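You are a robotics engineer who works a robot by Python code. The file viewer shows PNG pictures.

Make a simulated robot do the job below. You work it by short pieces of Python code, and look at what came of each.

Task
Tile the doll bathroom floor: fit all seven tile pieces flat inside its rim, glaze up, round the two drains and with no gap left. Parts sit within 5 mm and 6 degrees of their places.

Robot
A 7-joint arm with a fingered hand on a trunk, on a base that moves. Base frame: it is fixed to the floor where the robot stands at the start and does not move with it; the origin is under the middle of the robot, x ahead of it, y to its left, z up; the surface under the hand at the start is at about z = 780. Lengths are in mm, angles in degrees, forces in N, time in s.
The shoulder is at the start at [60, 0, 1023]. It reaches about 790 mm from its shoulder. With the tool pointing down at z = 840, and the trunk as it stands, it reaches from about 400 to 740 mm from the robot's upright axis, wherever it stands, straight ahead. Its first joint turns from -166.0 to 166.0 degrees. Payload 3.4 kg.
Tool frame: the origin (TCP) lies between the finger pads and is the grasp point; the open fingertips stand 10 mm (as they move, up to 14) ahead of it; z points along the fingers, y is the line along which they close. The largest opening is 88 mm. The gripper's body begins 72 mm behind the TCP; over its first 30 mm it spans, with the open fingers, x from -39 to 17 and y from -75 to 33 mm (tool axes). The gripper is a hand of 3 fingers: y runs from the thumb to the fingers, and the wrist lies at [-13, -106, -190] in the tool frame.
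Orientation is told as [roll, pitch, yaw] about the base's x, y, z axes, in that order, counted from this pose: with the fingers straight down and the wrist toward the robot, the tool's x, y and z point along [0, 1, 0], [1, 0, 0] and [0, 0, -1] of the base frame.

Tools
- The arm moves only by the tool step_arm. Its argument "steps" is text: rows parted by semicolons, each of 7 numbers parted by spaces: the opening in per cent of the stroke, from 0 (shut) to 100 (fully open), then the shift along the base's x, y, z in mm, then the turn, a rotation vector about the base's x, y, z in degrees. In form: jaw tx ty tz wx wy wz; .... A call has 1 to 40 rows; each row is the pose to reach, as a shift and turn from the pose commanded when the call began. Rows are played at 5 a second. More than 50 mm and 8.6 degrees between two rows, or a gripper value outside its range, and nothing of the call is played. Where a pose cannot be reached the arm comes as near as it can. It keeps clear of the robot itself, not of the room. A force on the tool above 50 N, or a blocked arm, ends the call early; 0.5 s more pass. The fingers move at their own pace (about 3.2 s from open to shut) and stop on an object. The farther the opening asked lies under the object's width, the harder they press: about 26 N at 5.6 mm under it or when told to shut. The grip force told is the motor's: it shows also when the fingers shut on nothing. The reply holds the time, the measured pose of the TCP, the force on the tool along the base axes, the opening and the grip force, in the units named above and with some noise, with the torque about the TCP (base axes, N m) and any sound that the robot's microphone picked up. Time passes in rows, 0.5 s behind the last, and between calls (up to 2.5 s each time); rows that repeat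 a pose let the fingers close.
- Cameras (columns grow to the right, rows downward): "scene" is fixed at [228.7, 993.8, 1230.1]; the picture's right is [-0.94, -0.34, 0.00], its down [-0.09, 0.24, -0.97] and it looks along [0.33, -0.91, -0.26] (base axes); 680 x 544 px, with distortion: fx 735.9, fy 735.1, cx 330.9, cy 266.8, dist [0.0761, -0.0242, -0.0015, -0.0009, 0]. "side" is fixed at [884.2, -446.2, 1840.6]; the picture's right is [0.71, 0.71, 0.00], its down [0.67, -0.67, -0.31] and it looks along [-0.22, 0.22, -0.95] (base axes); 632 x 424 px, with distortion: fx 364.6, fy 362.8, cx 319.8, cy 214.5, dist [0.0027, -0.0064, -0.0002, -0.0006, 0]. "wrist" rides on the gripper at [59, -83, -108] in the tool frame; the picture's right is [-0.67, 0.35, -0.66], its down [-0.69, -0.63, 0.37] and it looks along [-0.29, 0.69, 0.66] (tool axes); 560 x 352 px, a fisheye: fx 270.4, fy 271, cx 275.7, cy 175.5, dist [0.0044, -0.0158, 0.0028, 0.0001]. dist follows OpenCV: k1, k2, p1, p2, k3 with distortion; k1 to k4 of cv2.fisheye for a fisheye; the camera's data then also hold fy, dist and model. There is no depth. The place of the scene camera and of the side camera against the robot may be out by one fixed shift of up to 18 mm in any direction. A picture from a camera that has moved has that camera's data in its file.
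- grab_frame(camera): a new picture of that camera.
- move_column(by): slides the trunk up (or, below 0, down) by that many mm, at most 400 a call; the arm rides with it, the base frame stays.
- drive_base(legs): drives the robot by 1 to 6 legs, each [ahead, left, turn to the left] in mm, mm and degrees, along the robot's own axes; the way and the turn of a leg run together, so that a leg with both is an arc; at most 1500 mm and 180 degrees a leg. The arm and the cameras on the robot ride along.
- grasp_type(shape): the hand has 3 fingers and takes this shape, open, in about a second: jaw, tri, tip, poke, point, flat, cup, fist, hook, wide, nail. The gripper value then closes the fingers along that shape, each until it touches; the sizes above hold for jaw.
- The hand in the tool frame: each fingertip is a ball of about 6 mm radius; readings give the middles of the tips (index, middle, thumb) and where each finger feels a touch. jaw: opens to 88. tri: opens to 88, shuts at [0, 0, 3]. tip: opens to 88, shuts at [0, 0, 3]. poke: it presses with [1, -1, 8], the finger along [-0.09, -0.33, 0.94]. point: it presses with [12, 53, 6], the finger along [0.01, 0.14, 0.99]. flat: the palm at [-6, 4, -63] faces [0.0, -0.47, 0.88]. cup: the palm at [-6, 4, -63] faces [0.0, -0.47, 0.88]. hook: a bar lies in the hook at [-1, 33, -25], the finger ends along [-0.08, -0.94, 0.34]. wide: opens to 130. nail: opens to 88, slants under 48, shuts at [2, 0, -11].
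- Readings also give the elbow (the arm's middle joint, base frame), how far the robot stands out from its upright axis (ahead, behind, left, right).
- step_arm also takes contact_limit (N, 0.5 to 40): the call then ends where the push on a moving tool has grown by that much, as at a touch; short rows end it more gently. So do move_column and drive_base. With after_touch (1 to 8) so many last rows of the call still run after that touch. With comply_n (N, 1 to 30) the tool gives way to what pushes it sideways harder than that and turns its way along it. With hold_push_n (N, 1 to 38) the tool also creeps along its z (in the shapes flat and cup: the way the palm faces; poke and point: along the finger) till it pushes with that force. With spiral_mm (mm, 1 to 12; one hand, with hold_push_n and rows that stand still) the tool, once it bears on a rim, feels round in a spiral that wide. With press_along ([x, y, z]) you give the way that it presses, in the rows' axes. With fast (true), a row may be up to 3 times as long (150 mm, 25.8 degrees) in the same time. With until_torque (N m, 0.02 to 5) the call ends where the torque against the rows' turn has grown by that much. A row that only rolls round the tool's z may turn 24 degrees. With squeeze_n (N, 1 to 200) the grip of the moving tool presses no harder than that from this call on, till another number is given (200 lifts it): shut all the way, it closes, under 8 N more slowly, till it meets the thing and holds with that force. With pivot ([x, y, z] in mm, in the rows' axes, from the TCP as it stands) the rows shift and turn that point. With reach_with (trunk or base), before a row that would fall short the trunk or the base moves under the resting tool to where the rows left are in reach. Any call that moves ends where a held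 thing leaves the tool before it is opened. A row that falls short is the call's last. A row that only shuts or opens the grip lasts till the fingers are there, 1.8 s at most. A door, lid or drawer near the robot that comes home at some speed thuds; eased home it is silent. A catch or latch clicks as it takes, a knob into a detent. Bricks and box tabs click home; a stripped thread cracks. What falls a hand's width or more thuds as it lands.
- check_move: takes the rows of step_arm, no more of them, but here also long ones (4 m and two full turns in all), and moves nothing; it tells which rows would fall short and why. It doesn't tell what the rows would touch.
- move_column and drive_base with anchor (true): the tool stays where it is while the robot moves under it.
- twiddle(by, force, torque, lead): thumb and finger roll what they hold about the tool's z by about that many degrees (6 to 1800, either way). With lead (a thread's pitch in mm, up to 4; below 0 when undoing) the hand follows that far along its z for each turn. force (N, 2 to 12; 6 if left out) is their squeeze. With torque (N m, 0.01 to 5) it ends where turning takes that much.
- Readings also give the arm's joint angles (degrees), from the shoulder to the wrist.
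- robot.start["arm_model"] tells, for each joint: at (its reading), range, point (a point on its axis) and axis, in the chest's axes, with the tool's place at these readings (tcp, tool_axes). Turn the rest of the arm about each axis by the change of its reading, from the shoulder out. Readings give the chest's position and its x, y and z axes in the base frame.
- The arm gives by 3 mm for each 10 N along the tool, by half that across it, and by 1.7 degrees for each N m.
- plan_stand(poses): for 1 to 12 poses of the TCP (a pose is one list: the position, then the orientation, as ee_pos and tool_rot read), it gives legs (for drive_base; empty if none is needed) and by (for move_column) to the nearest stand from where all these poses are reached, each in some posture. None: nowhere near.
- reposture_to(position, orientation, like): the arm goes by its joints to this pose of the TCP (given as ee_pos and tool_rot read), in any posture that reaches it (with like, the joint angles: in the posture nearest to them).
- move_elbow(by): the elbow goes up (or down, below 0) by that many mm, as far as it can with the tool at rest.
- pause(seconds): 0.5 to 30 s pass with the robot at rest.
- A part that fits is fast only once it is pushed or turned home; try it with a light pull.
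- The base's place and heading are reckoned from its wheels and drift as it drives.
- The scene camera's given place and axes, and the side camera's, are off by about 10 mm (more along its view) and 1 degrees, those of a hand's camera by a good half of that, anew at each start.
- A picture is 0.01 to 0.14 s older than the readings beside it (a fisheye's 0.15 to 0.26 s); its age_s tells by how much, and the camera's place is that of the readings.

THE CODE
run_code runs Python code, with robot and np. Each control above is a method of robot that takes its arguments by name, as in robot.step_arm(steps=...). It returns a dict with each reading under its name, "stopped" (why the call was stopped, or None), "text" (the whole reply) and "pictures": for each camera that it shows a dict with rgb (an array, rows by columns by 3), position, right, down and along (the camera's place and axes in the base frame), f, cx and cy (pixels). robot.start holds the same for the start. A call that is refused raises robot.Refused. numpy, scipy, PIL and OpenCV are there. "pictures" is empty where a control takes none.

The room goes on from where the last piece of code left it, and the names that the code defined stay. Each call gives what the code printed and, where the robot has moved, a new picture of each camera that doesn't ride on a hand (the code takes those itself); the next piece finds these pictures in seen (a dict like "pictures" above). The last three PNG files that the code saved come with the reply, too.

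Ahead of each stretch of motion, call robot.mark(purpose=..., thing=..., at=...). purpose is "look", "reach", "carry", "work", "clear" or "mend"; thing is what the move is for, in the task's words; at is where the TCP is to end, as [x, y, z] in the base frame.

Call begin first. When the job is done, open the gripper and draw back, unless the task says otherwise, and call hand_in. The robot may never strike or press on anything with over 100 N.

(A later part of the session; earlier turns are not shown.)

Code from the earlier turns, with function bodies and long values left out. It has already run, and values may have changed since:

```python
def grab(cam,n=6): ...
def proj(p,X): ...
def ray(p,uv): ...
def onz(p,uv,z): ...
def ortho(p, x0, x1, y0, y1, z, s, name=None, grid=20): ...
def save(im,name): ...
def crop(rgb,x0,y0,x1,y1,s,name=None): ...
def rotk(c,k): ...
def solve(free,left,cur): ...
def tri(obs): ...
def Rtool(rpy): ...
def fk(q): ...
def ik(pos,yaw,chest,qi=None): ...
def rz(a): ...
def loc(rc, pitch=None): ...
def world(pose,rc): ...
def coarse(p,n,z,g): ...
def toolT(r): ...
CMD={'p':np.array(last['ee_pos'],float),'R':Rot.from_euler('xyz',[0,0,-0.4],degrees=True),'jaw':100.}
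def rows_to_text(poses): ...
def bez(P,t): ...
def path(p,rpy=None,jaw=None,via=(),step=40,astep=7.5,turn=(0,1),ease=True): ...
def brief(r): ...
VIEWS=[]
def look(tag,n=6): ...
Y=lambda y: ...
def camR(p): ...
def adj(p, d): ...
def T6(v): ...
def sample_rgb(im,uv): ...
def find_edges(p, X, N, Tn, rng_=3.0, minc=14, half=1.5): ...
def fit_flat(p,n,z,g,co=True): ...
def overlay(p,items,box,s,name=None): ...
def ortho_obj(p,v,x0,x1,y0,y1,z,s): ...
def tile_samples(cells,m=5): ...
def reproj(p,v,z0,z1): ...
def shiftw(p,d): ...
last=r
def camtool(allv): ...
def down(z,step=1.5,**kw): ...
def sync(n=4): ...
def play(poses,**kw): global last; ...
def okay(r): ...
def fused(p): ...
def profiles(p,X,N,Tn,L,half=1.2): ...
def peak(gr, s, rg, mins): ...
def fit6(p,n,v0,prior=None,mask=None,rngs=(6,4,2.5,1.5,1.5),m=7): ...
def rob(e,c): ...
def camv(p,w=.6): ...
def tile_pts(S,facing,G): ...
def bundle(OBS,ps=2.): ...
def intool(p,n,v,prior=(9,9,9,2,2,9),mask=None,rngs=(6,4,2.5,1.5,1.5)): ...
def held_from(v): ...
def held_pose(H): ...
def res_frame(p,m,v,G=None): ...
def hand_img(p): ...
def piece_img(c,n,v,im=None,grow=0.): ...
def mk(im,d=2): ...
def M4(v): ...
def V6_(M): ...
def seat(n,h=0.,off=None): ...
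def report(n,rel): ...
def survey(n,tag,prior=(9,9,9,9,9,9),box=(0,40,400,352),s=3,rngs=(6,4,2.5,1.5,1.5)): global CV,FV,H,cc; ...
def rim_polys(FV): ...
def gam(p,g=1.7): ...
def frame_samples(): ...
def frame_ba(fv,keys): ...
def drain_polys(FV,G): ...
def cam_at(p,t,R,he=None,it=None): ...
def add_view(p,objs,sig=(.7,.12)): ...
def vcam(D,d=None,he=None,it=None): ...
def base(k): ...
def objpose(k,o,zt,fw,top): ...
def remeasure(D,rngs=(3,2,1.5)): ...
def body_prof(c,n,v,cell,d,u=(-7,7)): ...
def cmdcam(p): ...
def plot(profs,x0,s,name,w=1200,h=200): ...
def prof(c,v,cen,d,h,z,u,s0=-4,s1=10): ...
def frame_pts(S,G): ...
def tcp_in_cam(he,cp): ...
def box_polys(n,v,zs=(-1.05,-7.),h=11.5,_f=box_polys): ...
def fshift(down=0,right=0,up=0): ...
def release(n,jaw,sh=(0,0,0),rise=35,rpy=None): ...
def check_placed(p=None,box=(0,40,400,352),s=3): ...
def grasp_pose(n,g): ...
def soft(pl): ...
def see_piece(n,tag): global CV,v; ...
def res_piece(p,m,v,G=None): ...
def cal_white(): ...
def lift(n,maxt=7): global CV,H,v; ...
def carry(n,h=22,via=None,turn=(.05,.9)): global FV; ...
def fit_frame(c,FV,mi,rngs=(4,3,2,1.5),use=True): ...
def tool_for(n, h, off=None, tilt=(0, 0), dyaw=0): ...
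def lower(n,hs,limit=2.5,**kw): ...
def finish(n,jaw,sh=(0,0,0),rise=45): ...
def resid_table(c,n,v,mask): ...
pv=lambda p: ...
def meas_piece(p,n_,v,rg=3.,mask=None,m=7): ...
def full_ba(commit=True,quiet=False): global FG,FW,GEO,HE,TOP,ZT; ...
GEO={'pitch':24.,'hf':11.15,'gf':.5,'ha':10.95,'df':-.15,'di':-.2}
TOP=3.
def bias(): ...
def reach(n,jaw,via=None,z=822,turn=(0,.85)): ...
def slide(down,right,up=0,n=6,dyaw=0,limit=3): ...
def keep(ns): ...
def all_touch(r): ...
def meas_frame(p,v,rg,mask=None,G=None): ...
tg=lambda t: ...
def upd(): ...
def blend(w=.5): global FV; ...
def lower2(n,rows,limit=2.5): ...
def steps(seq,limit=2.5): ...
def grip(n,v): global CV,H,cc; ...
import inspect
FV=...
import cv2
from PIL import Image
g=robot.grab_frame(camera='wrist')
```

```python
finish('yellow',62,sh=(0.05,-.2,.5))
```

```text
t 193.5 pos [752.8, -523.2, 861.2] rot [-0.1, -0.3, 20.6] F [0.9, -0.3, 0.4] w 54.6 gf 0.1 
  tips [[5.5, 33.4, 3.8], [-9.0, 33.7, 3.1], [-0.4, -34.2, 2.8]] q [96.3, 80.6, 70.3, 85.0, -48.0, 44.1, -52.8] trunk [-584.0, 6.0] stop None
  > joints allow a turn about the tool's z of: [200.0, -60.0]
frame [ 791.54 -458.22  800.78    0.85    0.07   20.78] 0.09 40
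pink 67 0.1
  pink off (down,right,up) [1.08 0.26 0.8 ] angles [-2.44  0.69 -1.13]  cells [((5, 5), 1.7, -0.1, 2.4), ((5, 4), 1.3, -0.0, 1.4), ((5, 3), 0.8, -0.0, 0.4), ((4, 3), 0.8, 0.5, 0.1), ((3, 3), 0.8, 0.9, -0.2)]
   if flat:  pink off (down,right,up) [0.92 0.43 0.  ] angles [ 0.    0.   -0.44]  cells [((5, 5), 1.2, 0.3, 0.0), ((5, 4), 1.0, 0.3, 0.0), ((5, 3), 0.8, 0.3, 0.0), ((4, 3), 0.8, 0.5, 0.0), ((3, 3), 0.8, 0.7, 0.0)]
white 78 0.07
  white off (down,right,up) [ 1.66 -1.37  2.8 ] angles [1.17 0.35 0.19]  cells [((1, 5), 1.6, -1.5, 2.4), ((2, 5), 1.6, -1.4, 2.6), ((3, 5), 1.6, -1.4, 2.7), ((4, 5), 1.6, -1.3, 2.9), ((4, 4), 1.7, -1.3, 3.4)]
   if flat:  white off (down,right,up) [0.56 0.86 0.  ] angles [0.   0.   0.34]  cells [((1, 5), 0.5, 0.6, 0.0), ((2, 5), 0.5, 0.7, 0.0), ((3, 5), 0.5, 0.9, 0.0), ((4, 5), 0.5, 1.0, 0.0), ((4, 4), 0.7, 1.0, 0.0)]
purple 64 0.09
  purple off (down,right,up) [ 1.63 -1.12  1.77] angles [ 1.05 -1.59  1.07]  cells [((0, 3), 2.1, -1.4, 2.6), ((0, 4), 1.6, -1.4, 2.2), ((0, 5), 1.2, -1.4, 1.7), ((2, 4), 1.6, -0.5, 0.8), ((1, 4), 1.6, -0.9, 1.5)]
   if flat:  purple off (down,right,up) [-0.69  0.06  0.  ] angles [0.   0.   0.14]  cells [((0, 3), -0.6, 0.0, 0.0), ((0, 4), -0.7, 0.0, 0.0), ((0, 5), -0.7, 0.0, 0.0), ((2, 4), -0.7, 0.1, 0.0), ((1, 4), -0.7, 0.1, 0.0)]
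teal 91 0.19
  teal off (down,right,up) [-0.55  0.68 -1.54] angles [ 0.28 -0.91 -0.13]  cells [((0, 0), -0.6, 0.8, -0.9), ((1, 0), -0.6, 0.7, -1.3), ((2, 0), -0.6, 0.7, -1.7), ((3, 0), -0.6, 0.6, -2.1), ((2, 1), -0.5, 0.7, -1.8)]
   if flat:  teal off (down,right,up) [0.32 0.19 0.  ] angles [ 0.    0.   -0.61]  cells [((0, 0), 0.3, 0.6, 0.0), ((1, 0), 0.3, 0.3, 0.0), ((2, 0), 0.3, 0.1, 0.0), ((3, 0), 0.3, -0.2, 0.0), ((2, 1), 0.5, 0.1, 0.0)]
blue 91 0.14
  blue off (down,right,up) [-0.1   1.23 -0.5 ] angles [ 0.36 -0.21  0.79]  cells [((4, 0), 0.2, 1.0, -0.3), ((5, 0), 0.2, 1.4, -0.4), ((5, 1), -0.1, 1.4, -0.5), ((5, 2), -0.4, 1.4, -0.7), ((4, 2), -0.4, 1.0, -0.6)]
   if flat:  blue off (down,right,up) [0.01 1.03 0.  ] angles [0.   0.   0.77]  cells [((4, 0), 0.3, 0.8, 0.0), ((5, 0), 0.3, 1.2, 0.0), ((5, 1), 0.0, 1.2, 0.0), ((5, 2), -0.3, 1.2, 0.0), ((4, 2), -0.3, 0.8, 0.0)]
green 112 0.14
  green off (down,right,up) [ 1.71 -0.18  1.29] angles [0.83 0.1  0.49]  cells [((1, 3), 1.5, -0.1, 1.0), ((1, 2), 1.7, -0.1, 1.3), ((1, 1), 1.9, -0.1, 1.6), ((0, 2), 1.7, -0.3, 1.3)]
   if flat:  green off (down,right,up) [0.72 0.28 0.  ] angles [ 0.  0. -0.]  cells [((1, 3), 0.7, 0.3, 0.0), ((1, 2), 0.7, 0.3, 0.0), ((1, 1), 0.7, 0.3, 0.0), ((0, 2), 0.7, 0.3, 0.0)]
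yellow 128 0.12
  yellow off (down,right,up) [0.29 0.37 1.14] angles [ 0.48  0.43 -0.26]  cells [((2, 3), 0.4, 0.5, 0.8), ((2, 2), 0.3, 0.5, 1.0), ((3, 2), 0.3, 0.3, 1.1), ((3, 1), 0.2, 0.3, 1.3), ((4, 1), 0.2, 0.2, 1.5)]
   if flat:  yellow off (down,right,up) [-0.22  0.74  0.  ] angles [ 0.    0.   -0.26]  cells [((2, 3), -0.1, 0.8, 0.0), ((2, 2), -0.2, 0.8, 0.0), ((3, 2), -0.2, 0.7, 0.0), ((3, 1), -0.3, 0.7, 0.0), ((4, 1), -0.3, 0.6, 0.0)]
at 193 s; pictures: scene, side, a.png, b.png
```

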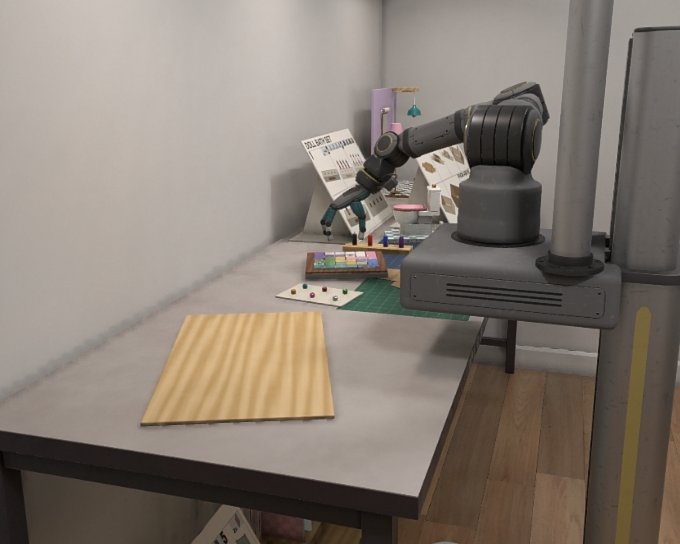

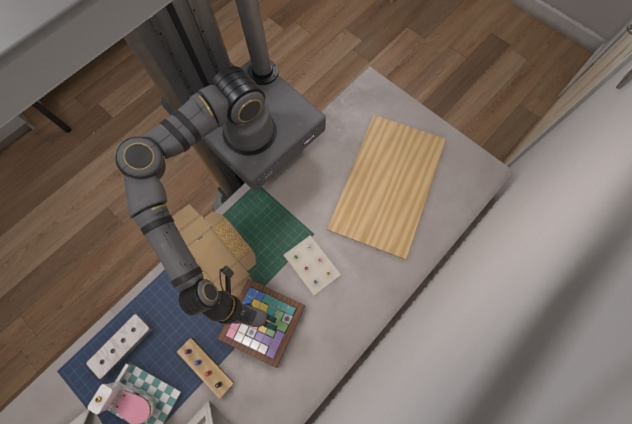

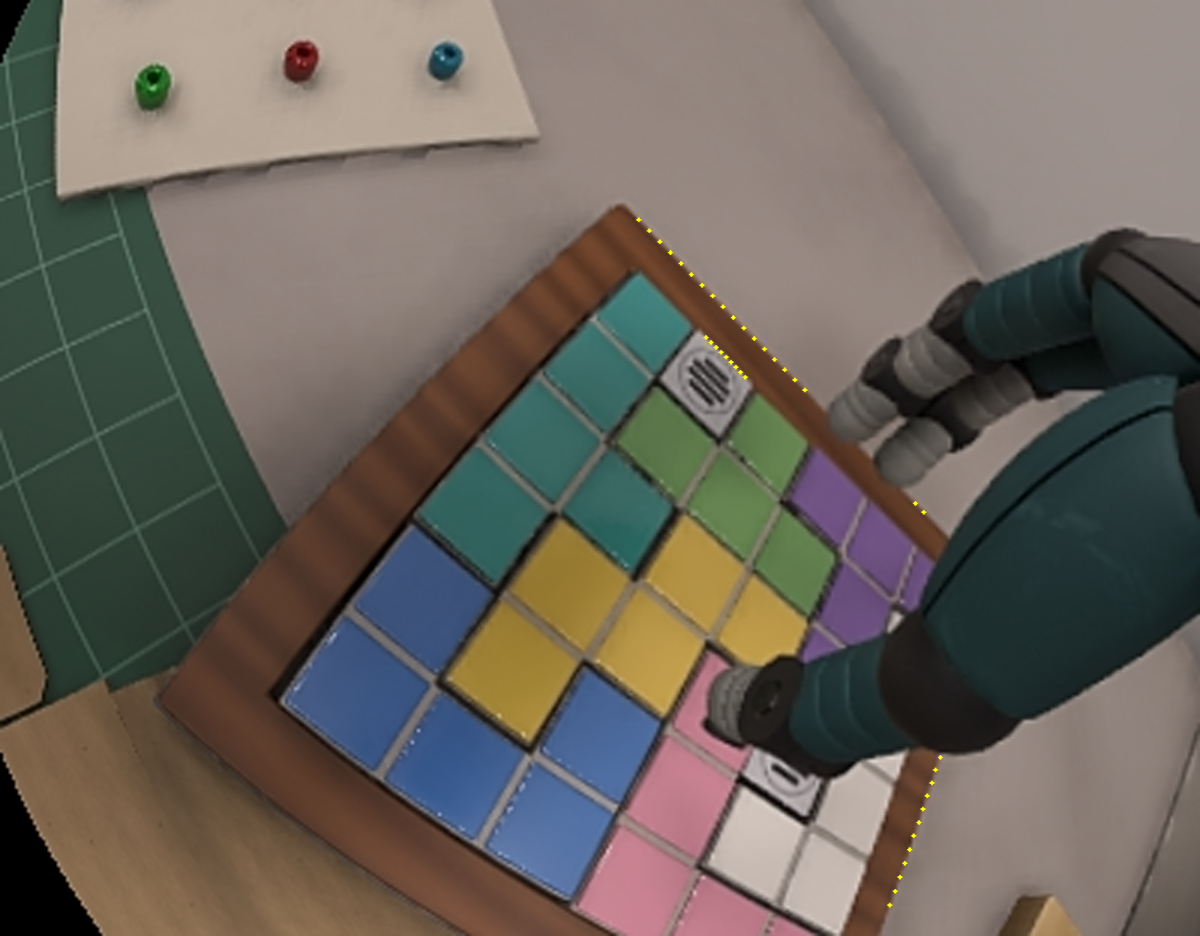

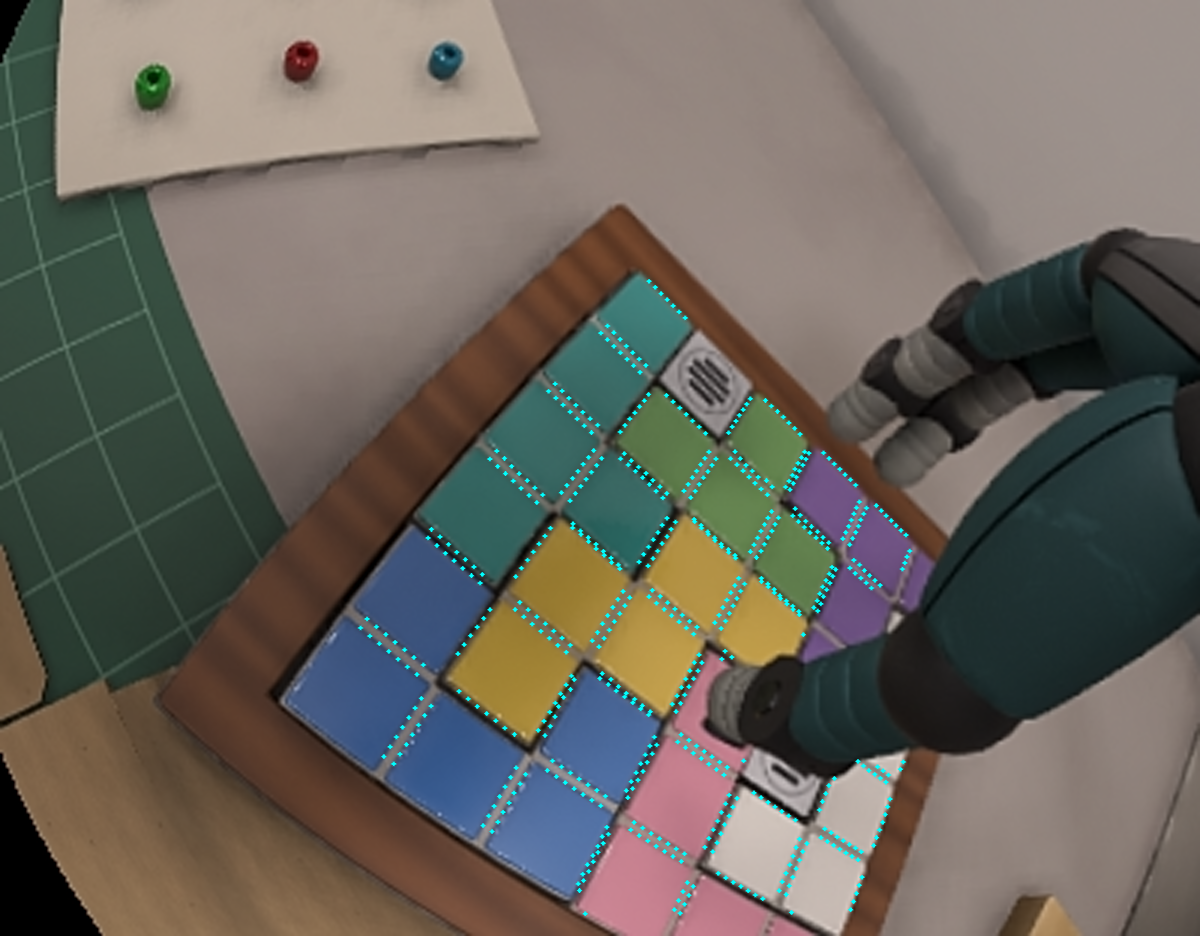

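```python
keep(['yellow'])
sc=grab('scene',12);sd=grab('side',12)
crop(sc['rgb'],298,235,398,285,13,'a.png')
o=ortho_obj(gam(cc,1.2),FV,-155,35,-155,35,TOP,5.5)
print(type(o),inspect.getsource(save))
Image.fromarray(np.clip(o,0,255).astype(np.uint8)).save('b.png')
crop(gam(cc,1.3)['rgb'],120,130,300,280,7,'c.png');
```

```text
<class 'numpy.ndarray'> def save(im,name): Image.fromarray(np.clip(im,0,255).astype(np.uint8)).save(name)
at 193 s; pictures: a.png, b.png, c.png
```

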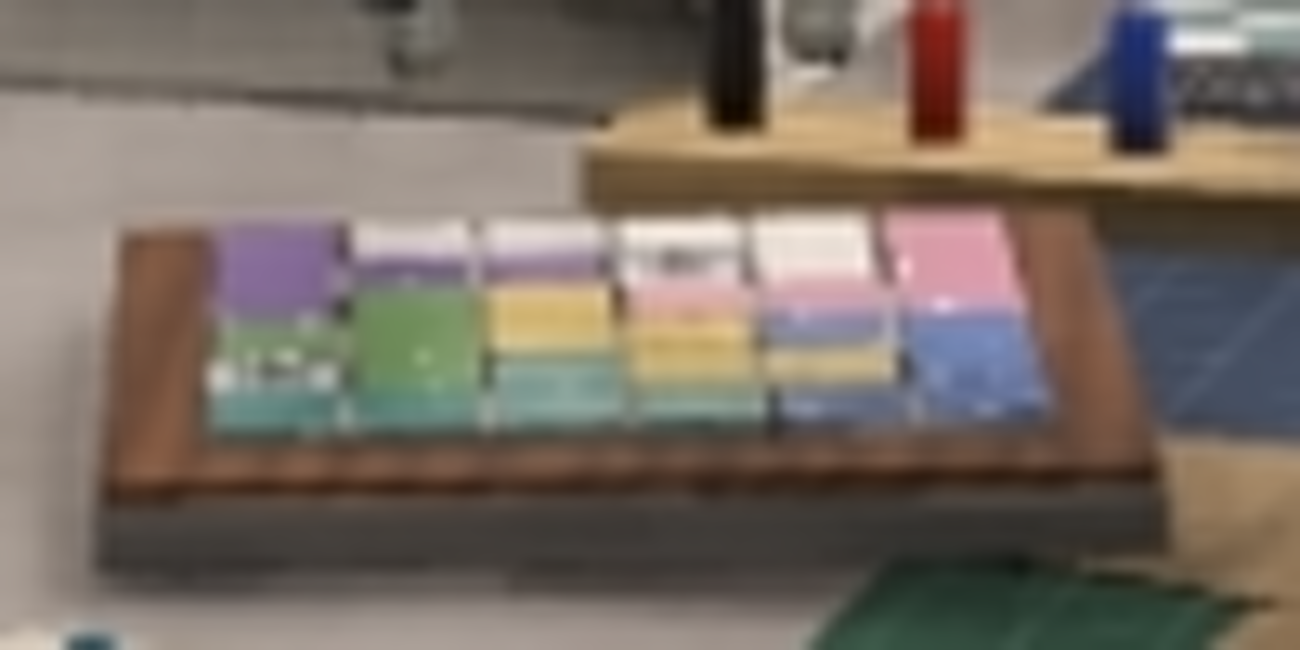

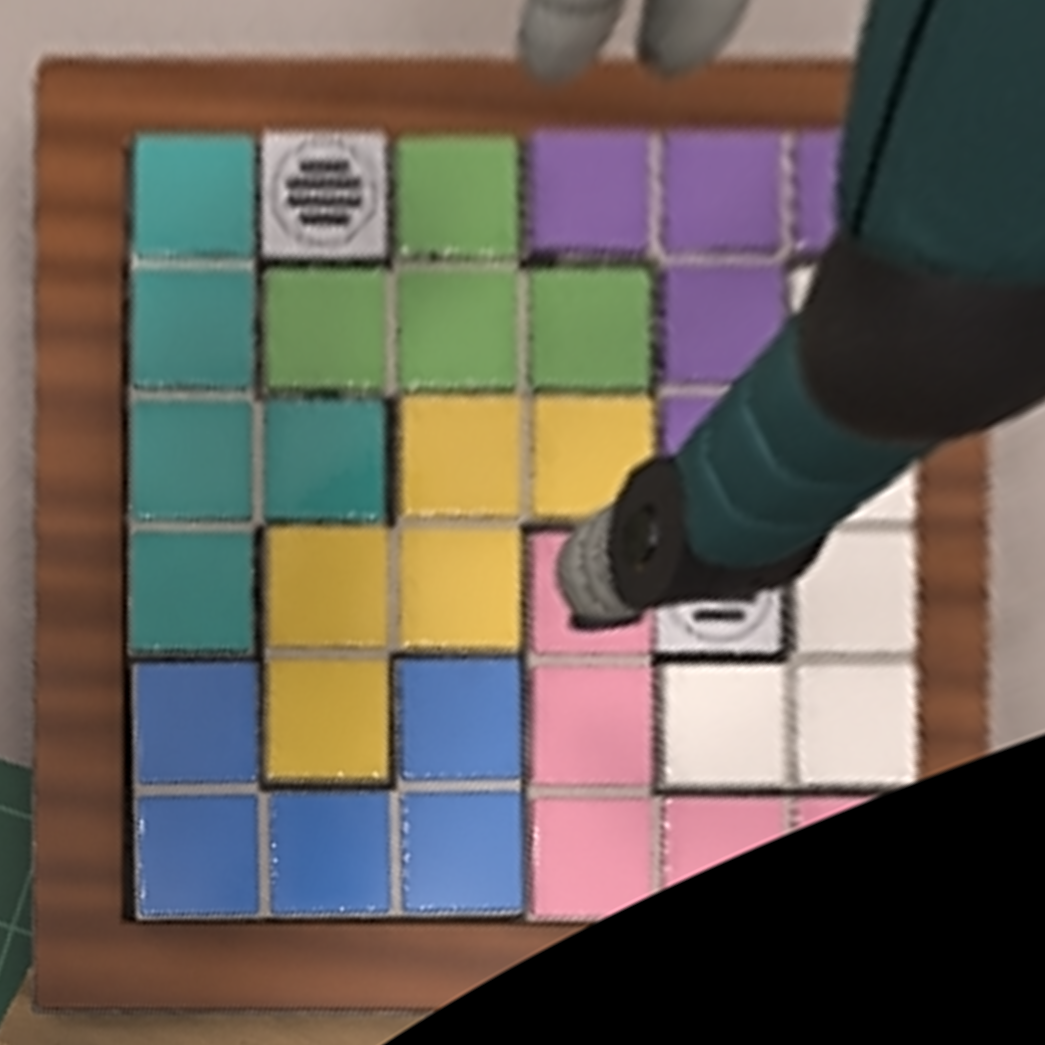

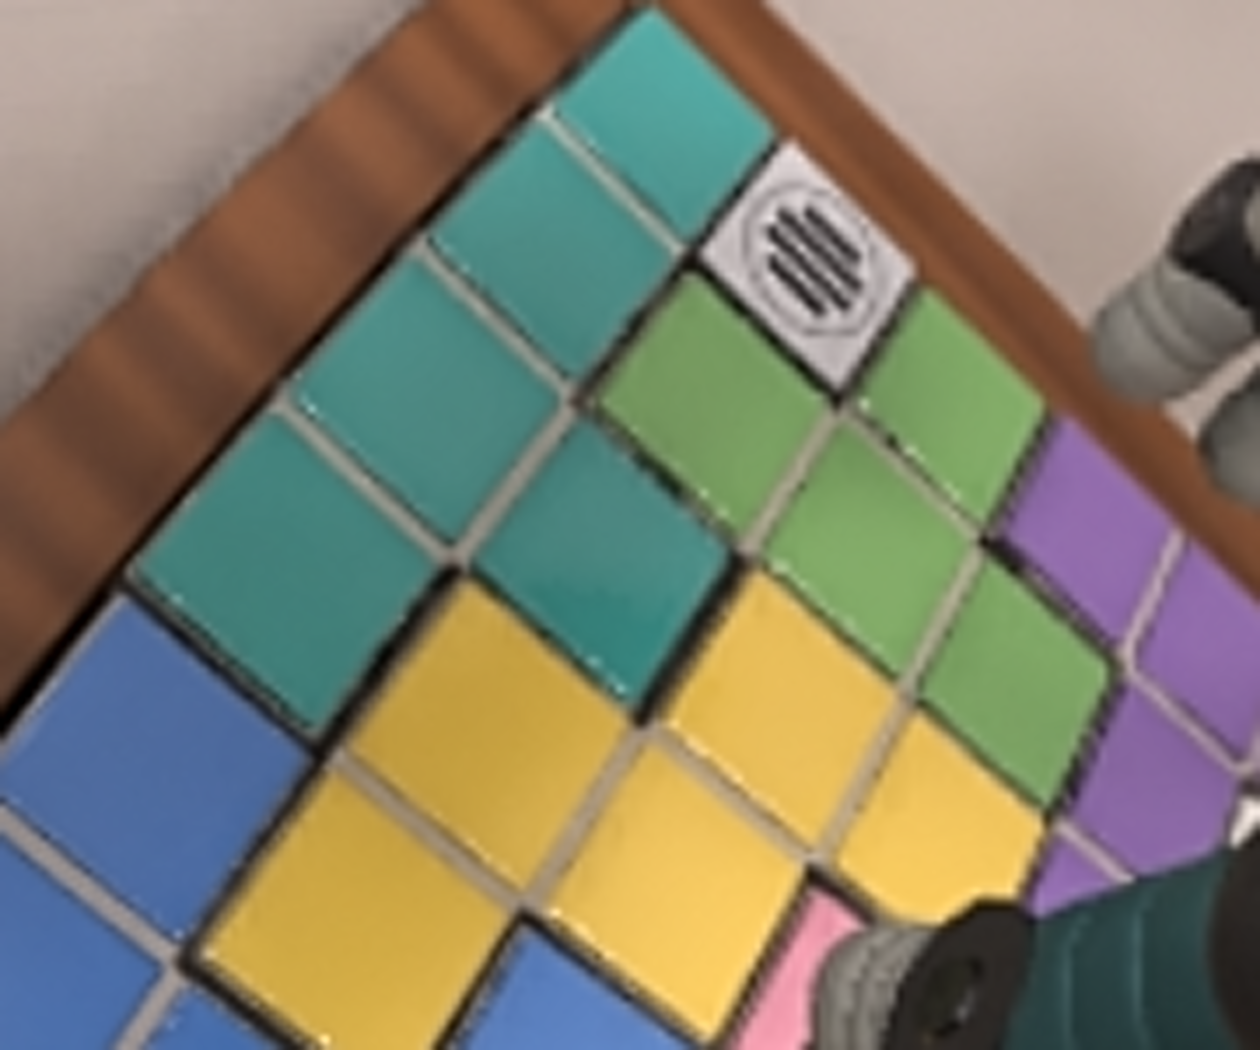

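```python
goal=[735,-470,955]
pl=soft(path(goal,[0,0,20.6],jaw=100))
q=robot.check_move(steps=rows_to_text(pl))['text'];print(len(pl),q)
if 'every row' in q:
    robot.mark(purpose='clear',thing='tiled doll bathroom floor',at=goal)
    r=play(pl)
    sc=grab('scene',10);sd=grab('side',10);s0=robot.start['pictures']
    up=lambda a,s:cv2.resize(np.clip(a,0,255).astype(np.uint8),None,fx=s,fy=s,interpolation=cv2.INTER_CUBIC)
    save(np.hstack([up(s0['side']['rgb'][100:424,50:460],2),up(sd['rgb'][100:424,50:460],2)]),'a.png')
    save(np.hstack([up(s0['scene']['rgb'][80:330,265:490],3.4),up(sc['rgb'][80:330,265:490],3.4)]),'b.png')
    w=look('final',6);save(np.hstack([up(sd['rgb'][272:376,210:314],7),up(w['rgb'][144:352,40:300],3.5)]),'c.png')
```

```text
8 every row is in reach
fingertips at the last pose, as now bent (base frame): [[764.0, -454.0, 951.0], [769.0, -467.0, 952.0], [703.0, -482.0, 953.0]]
t 195.4 pos [733.6, -470.1, 955.0] rot [-0.1, -0.3, 20.6] F [-0.9, -0.1, 0.0] w 87.7 gf 0.0 
  tips [[6.4, 48.8, 1.6], [-10.1, 50.0, 3.0], [-0.3, -50.0, 0.8]] q [105.7, 66.8, 79.7, 102.2, -44.3, 45.2, -42.0] trunk [-584.0, 6.0] stop None
  > joints allow a turn about the tool's z of: [230.0, -130.0]
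at 195 s; pictures: scene, side, a.png, b.png, c.png
```

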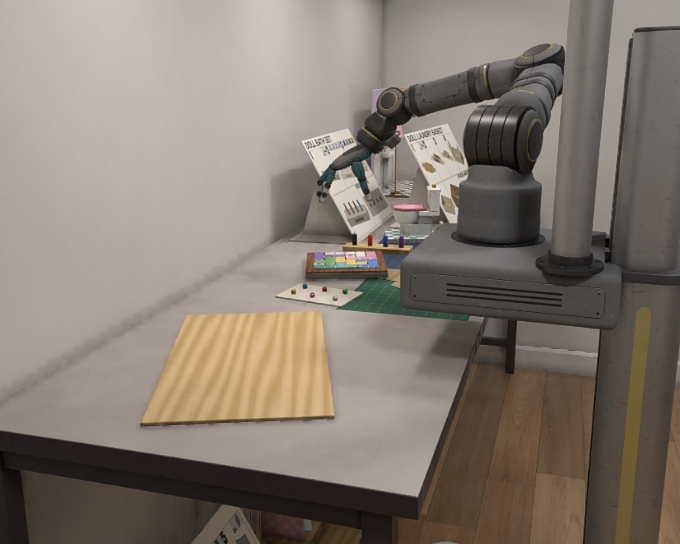

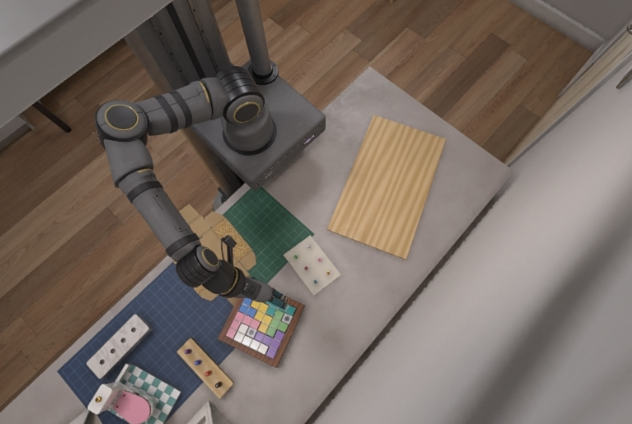

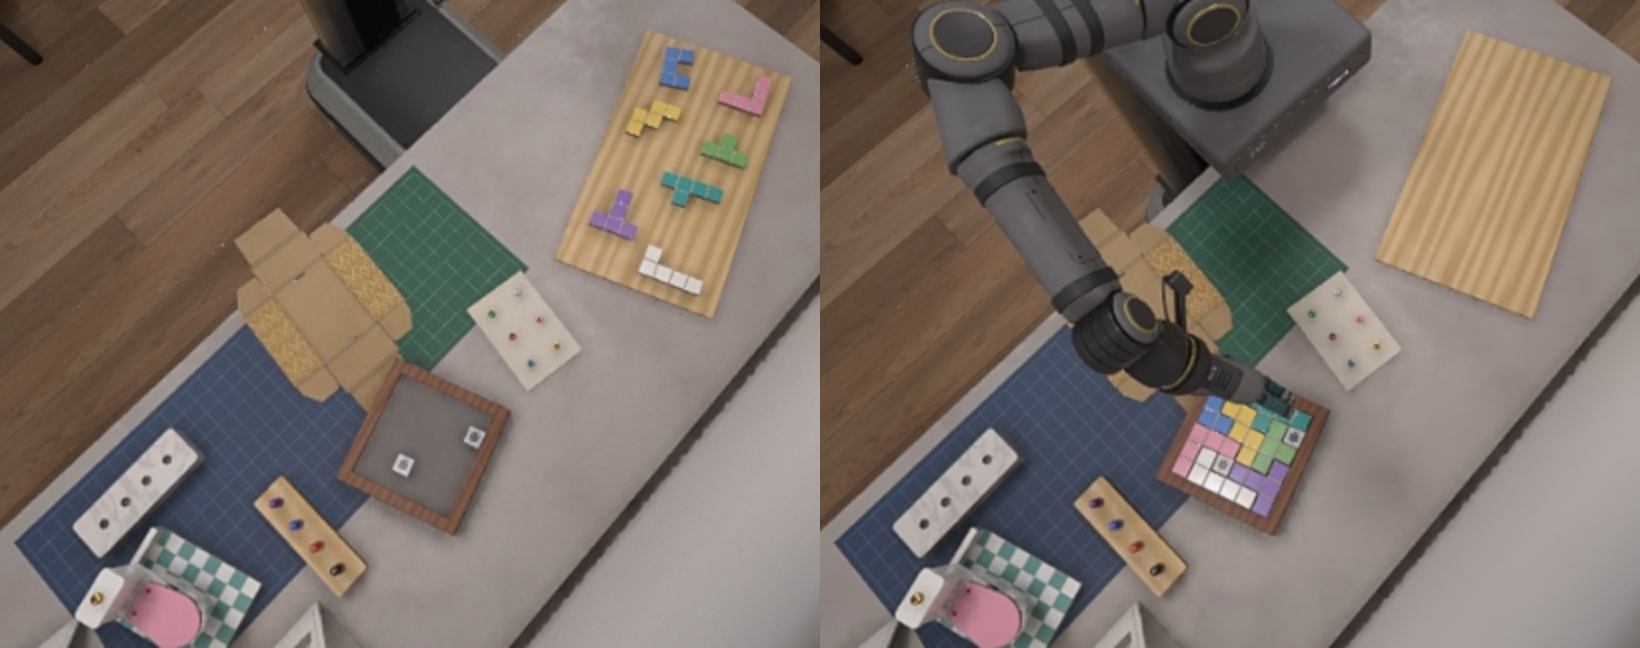

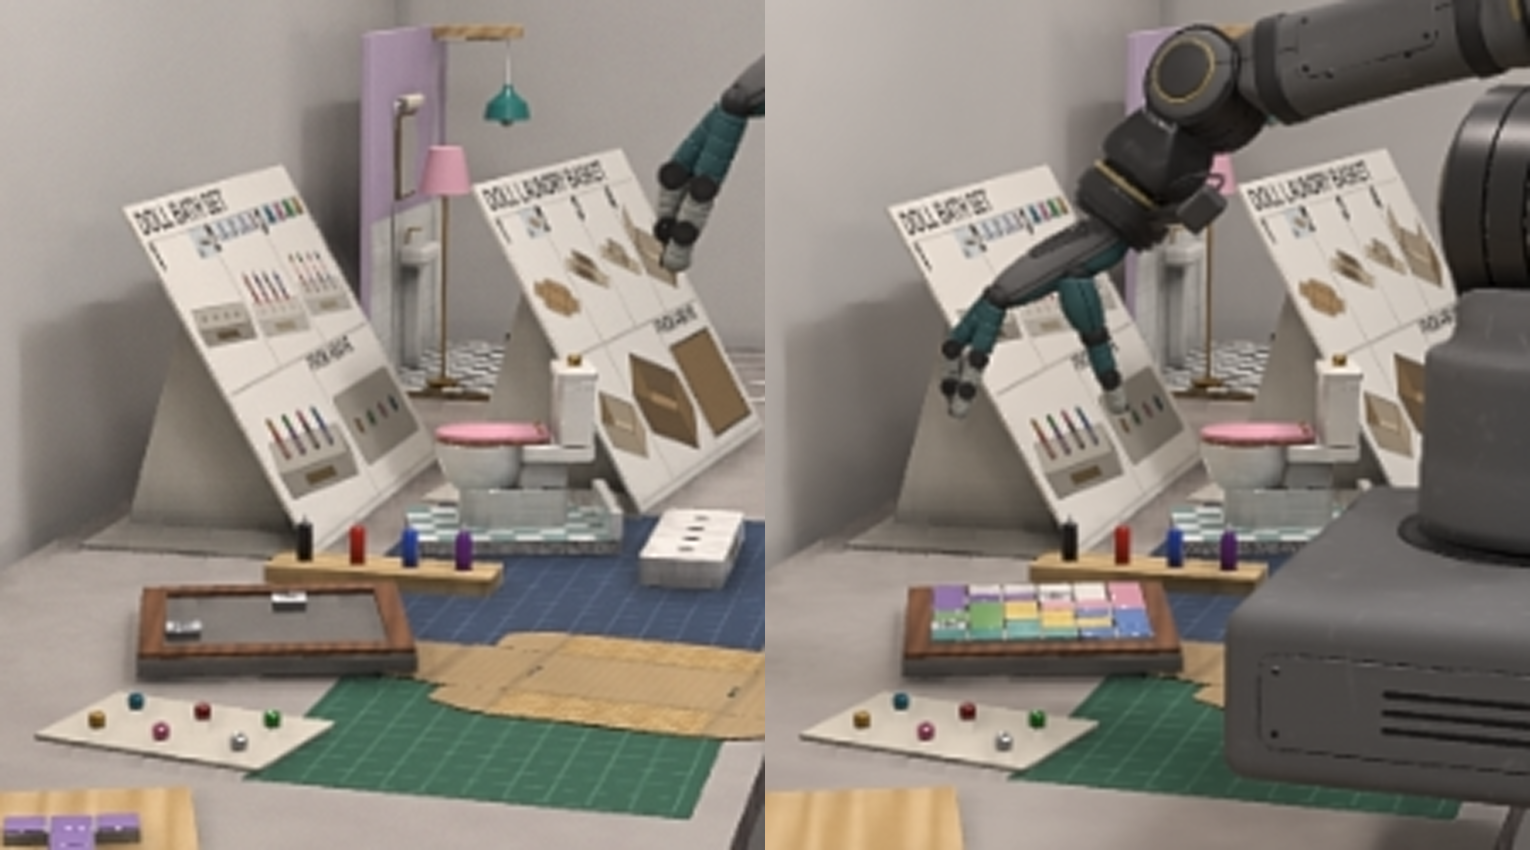

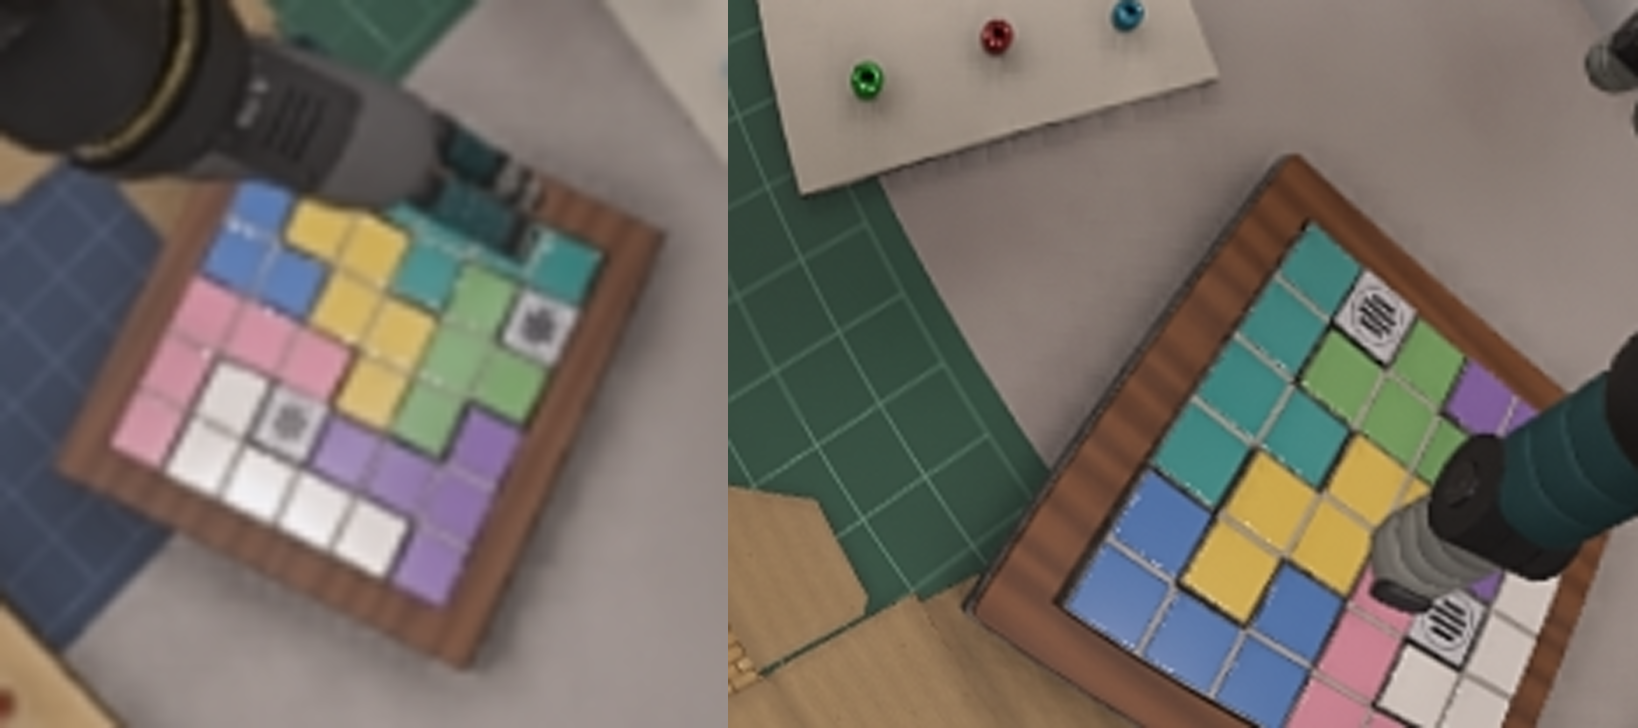

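Request:
hand_in()

```text
Handed in.
```

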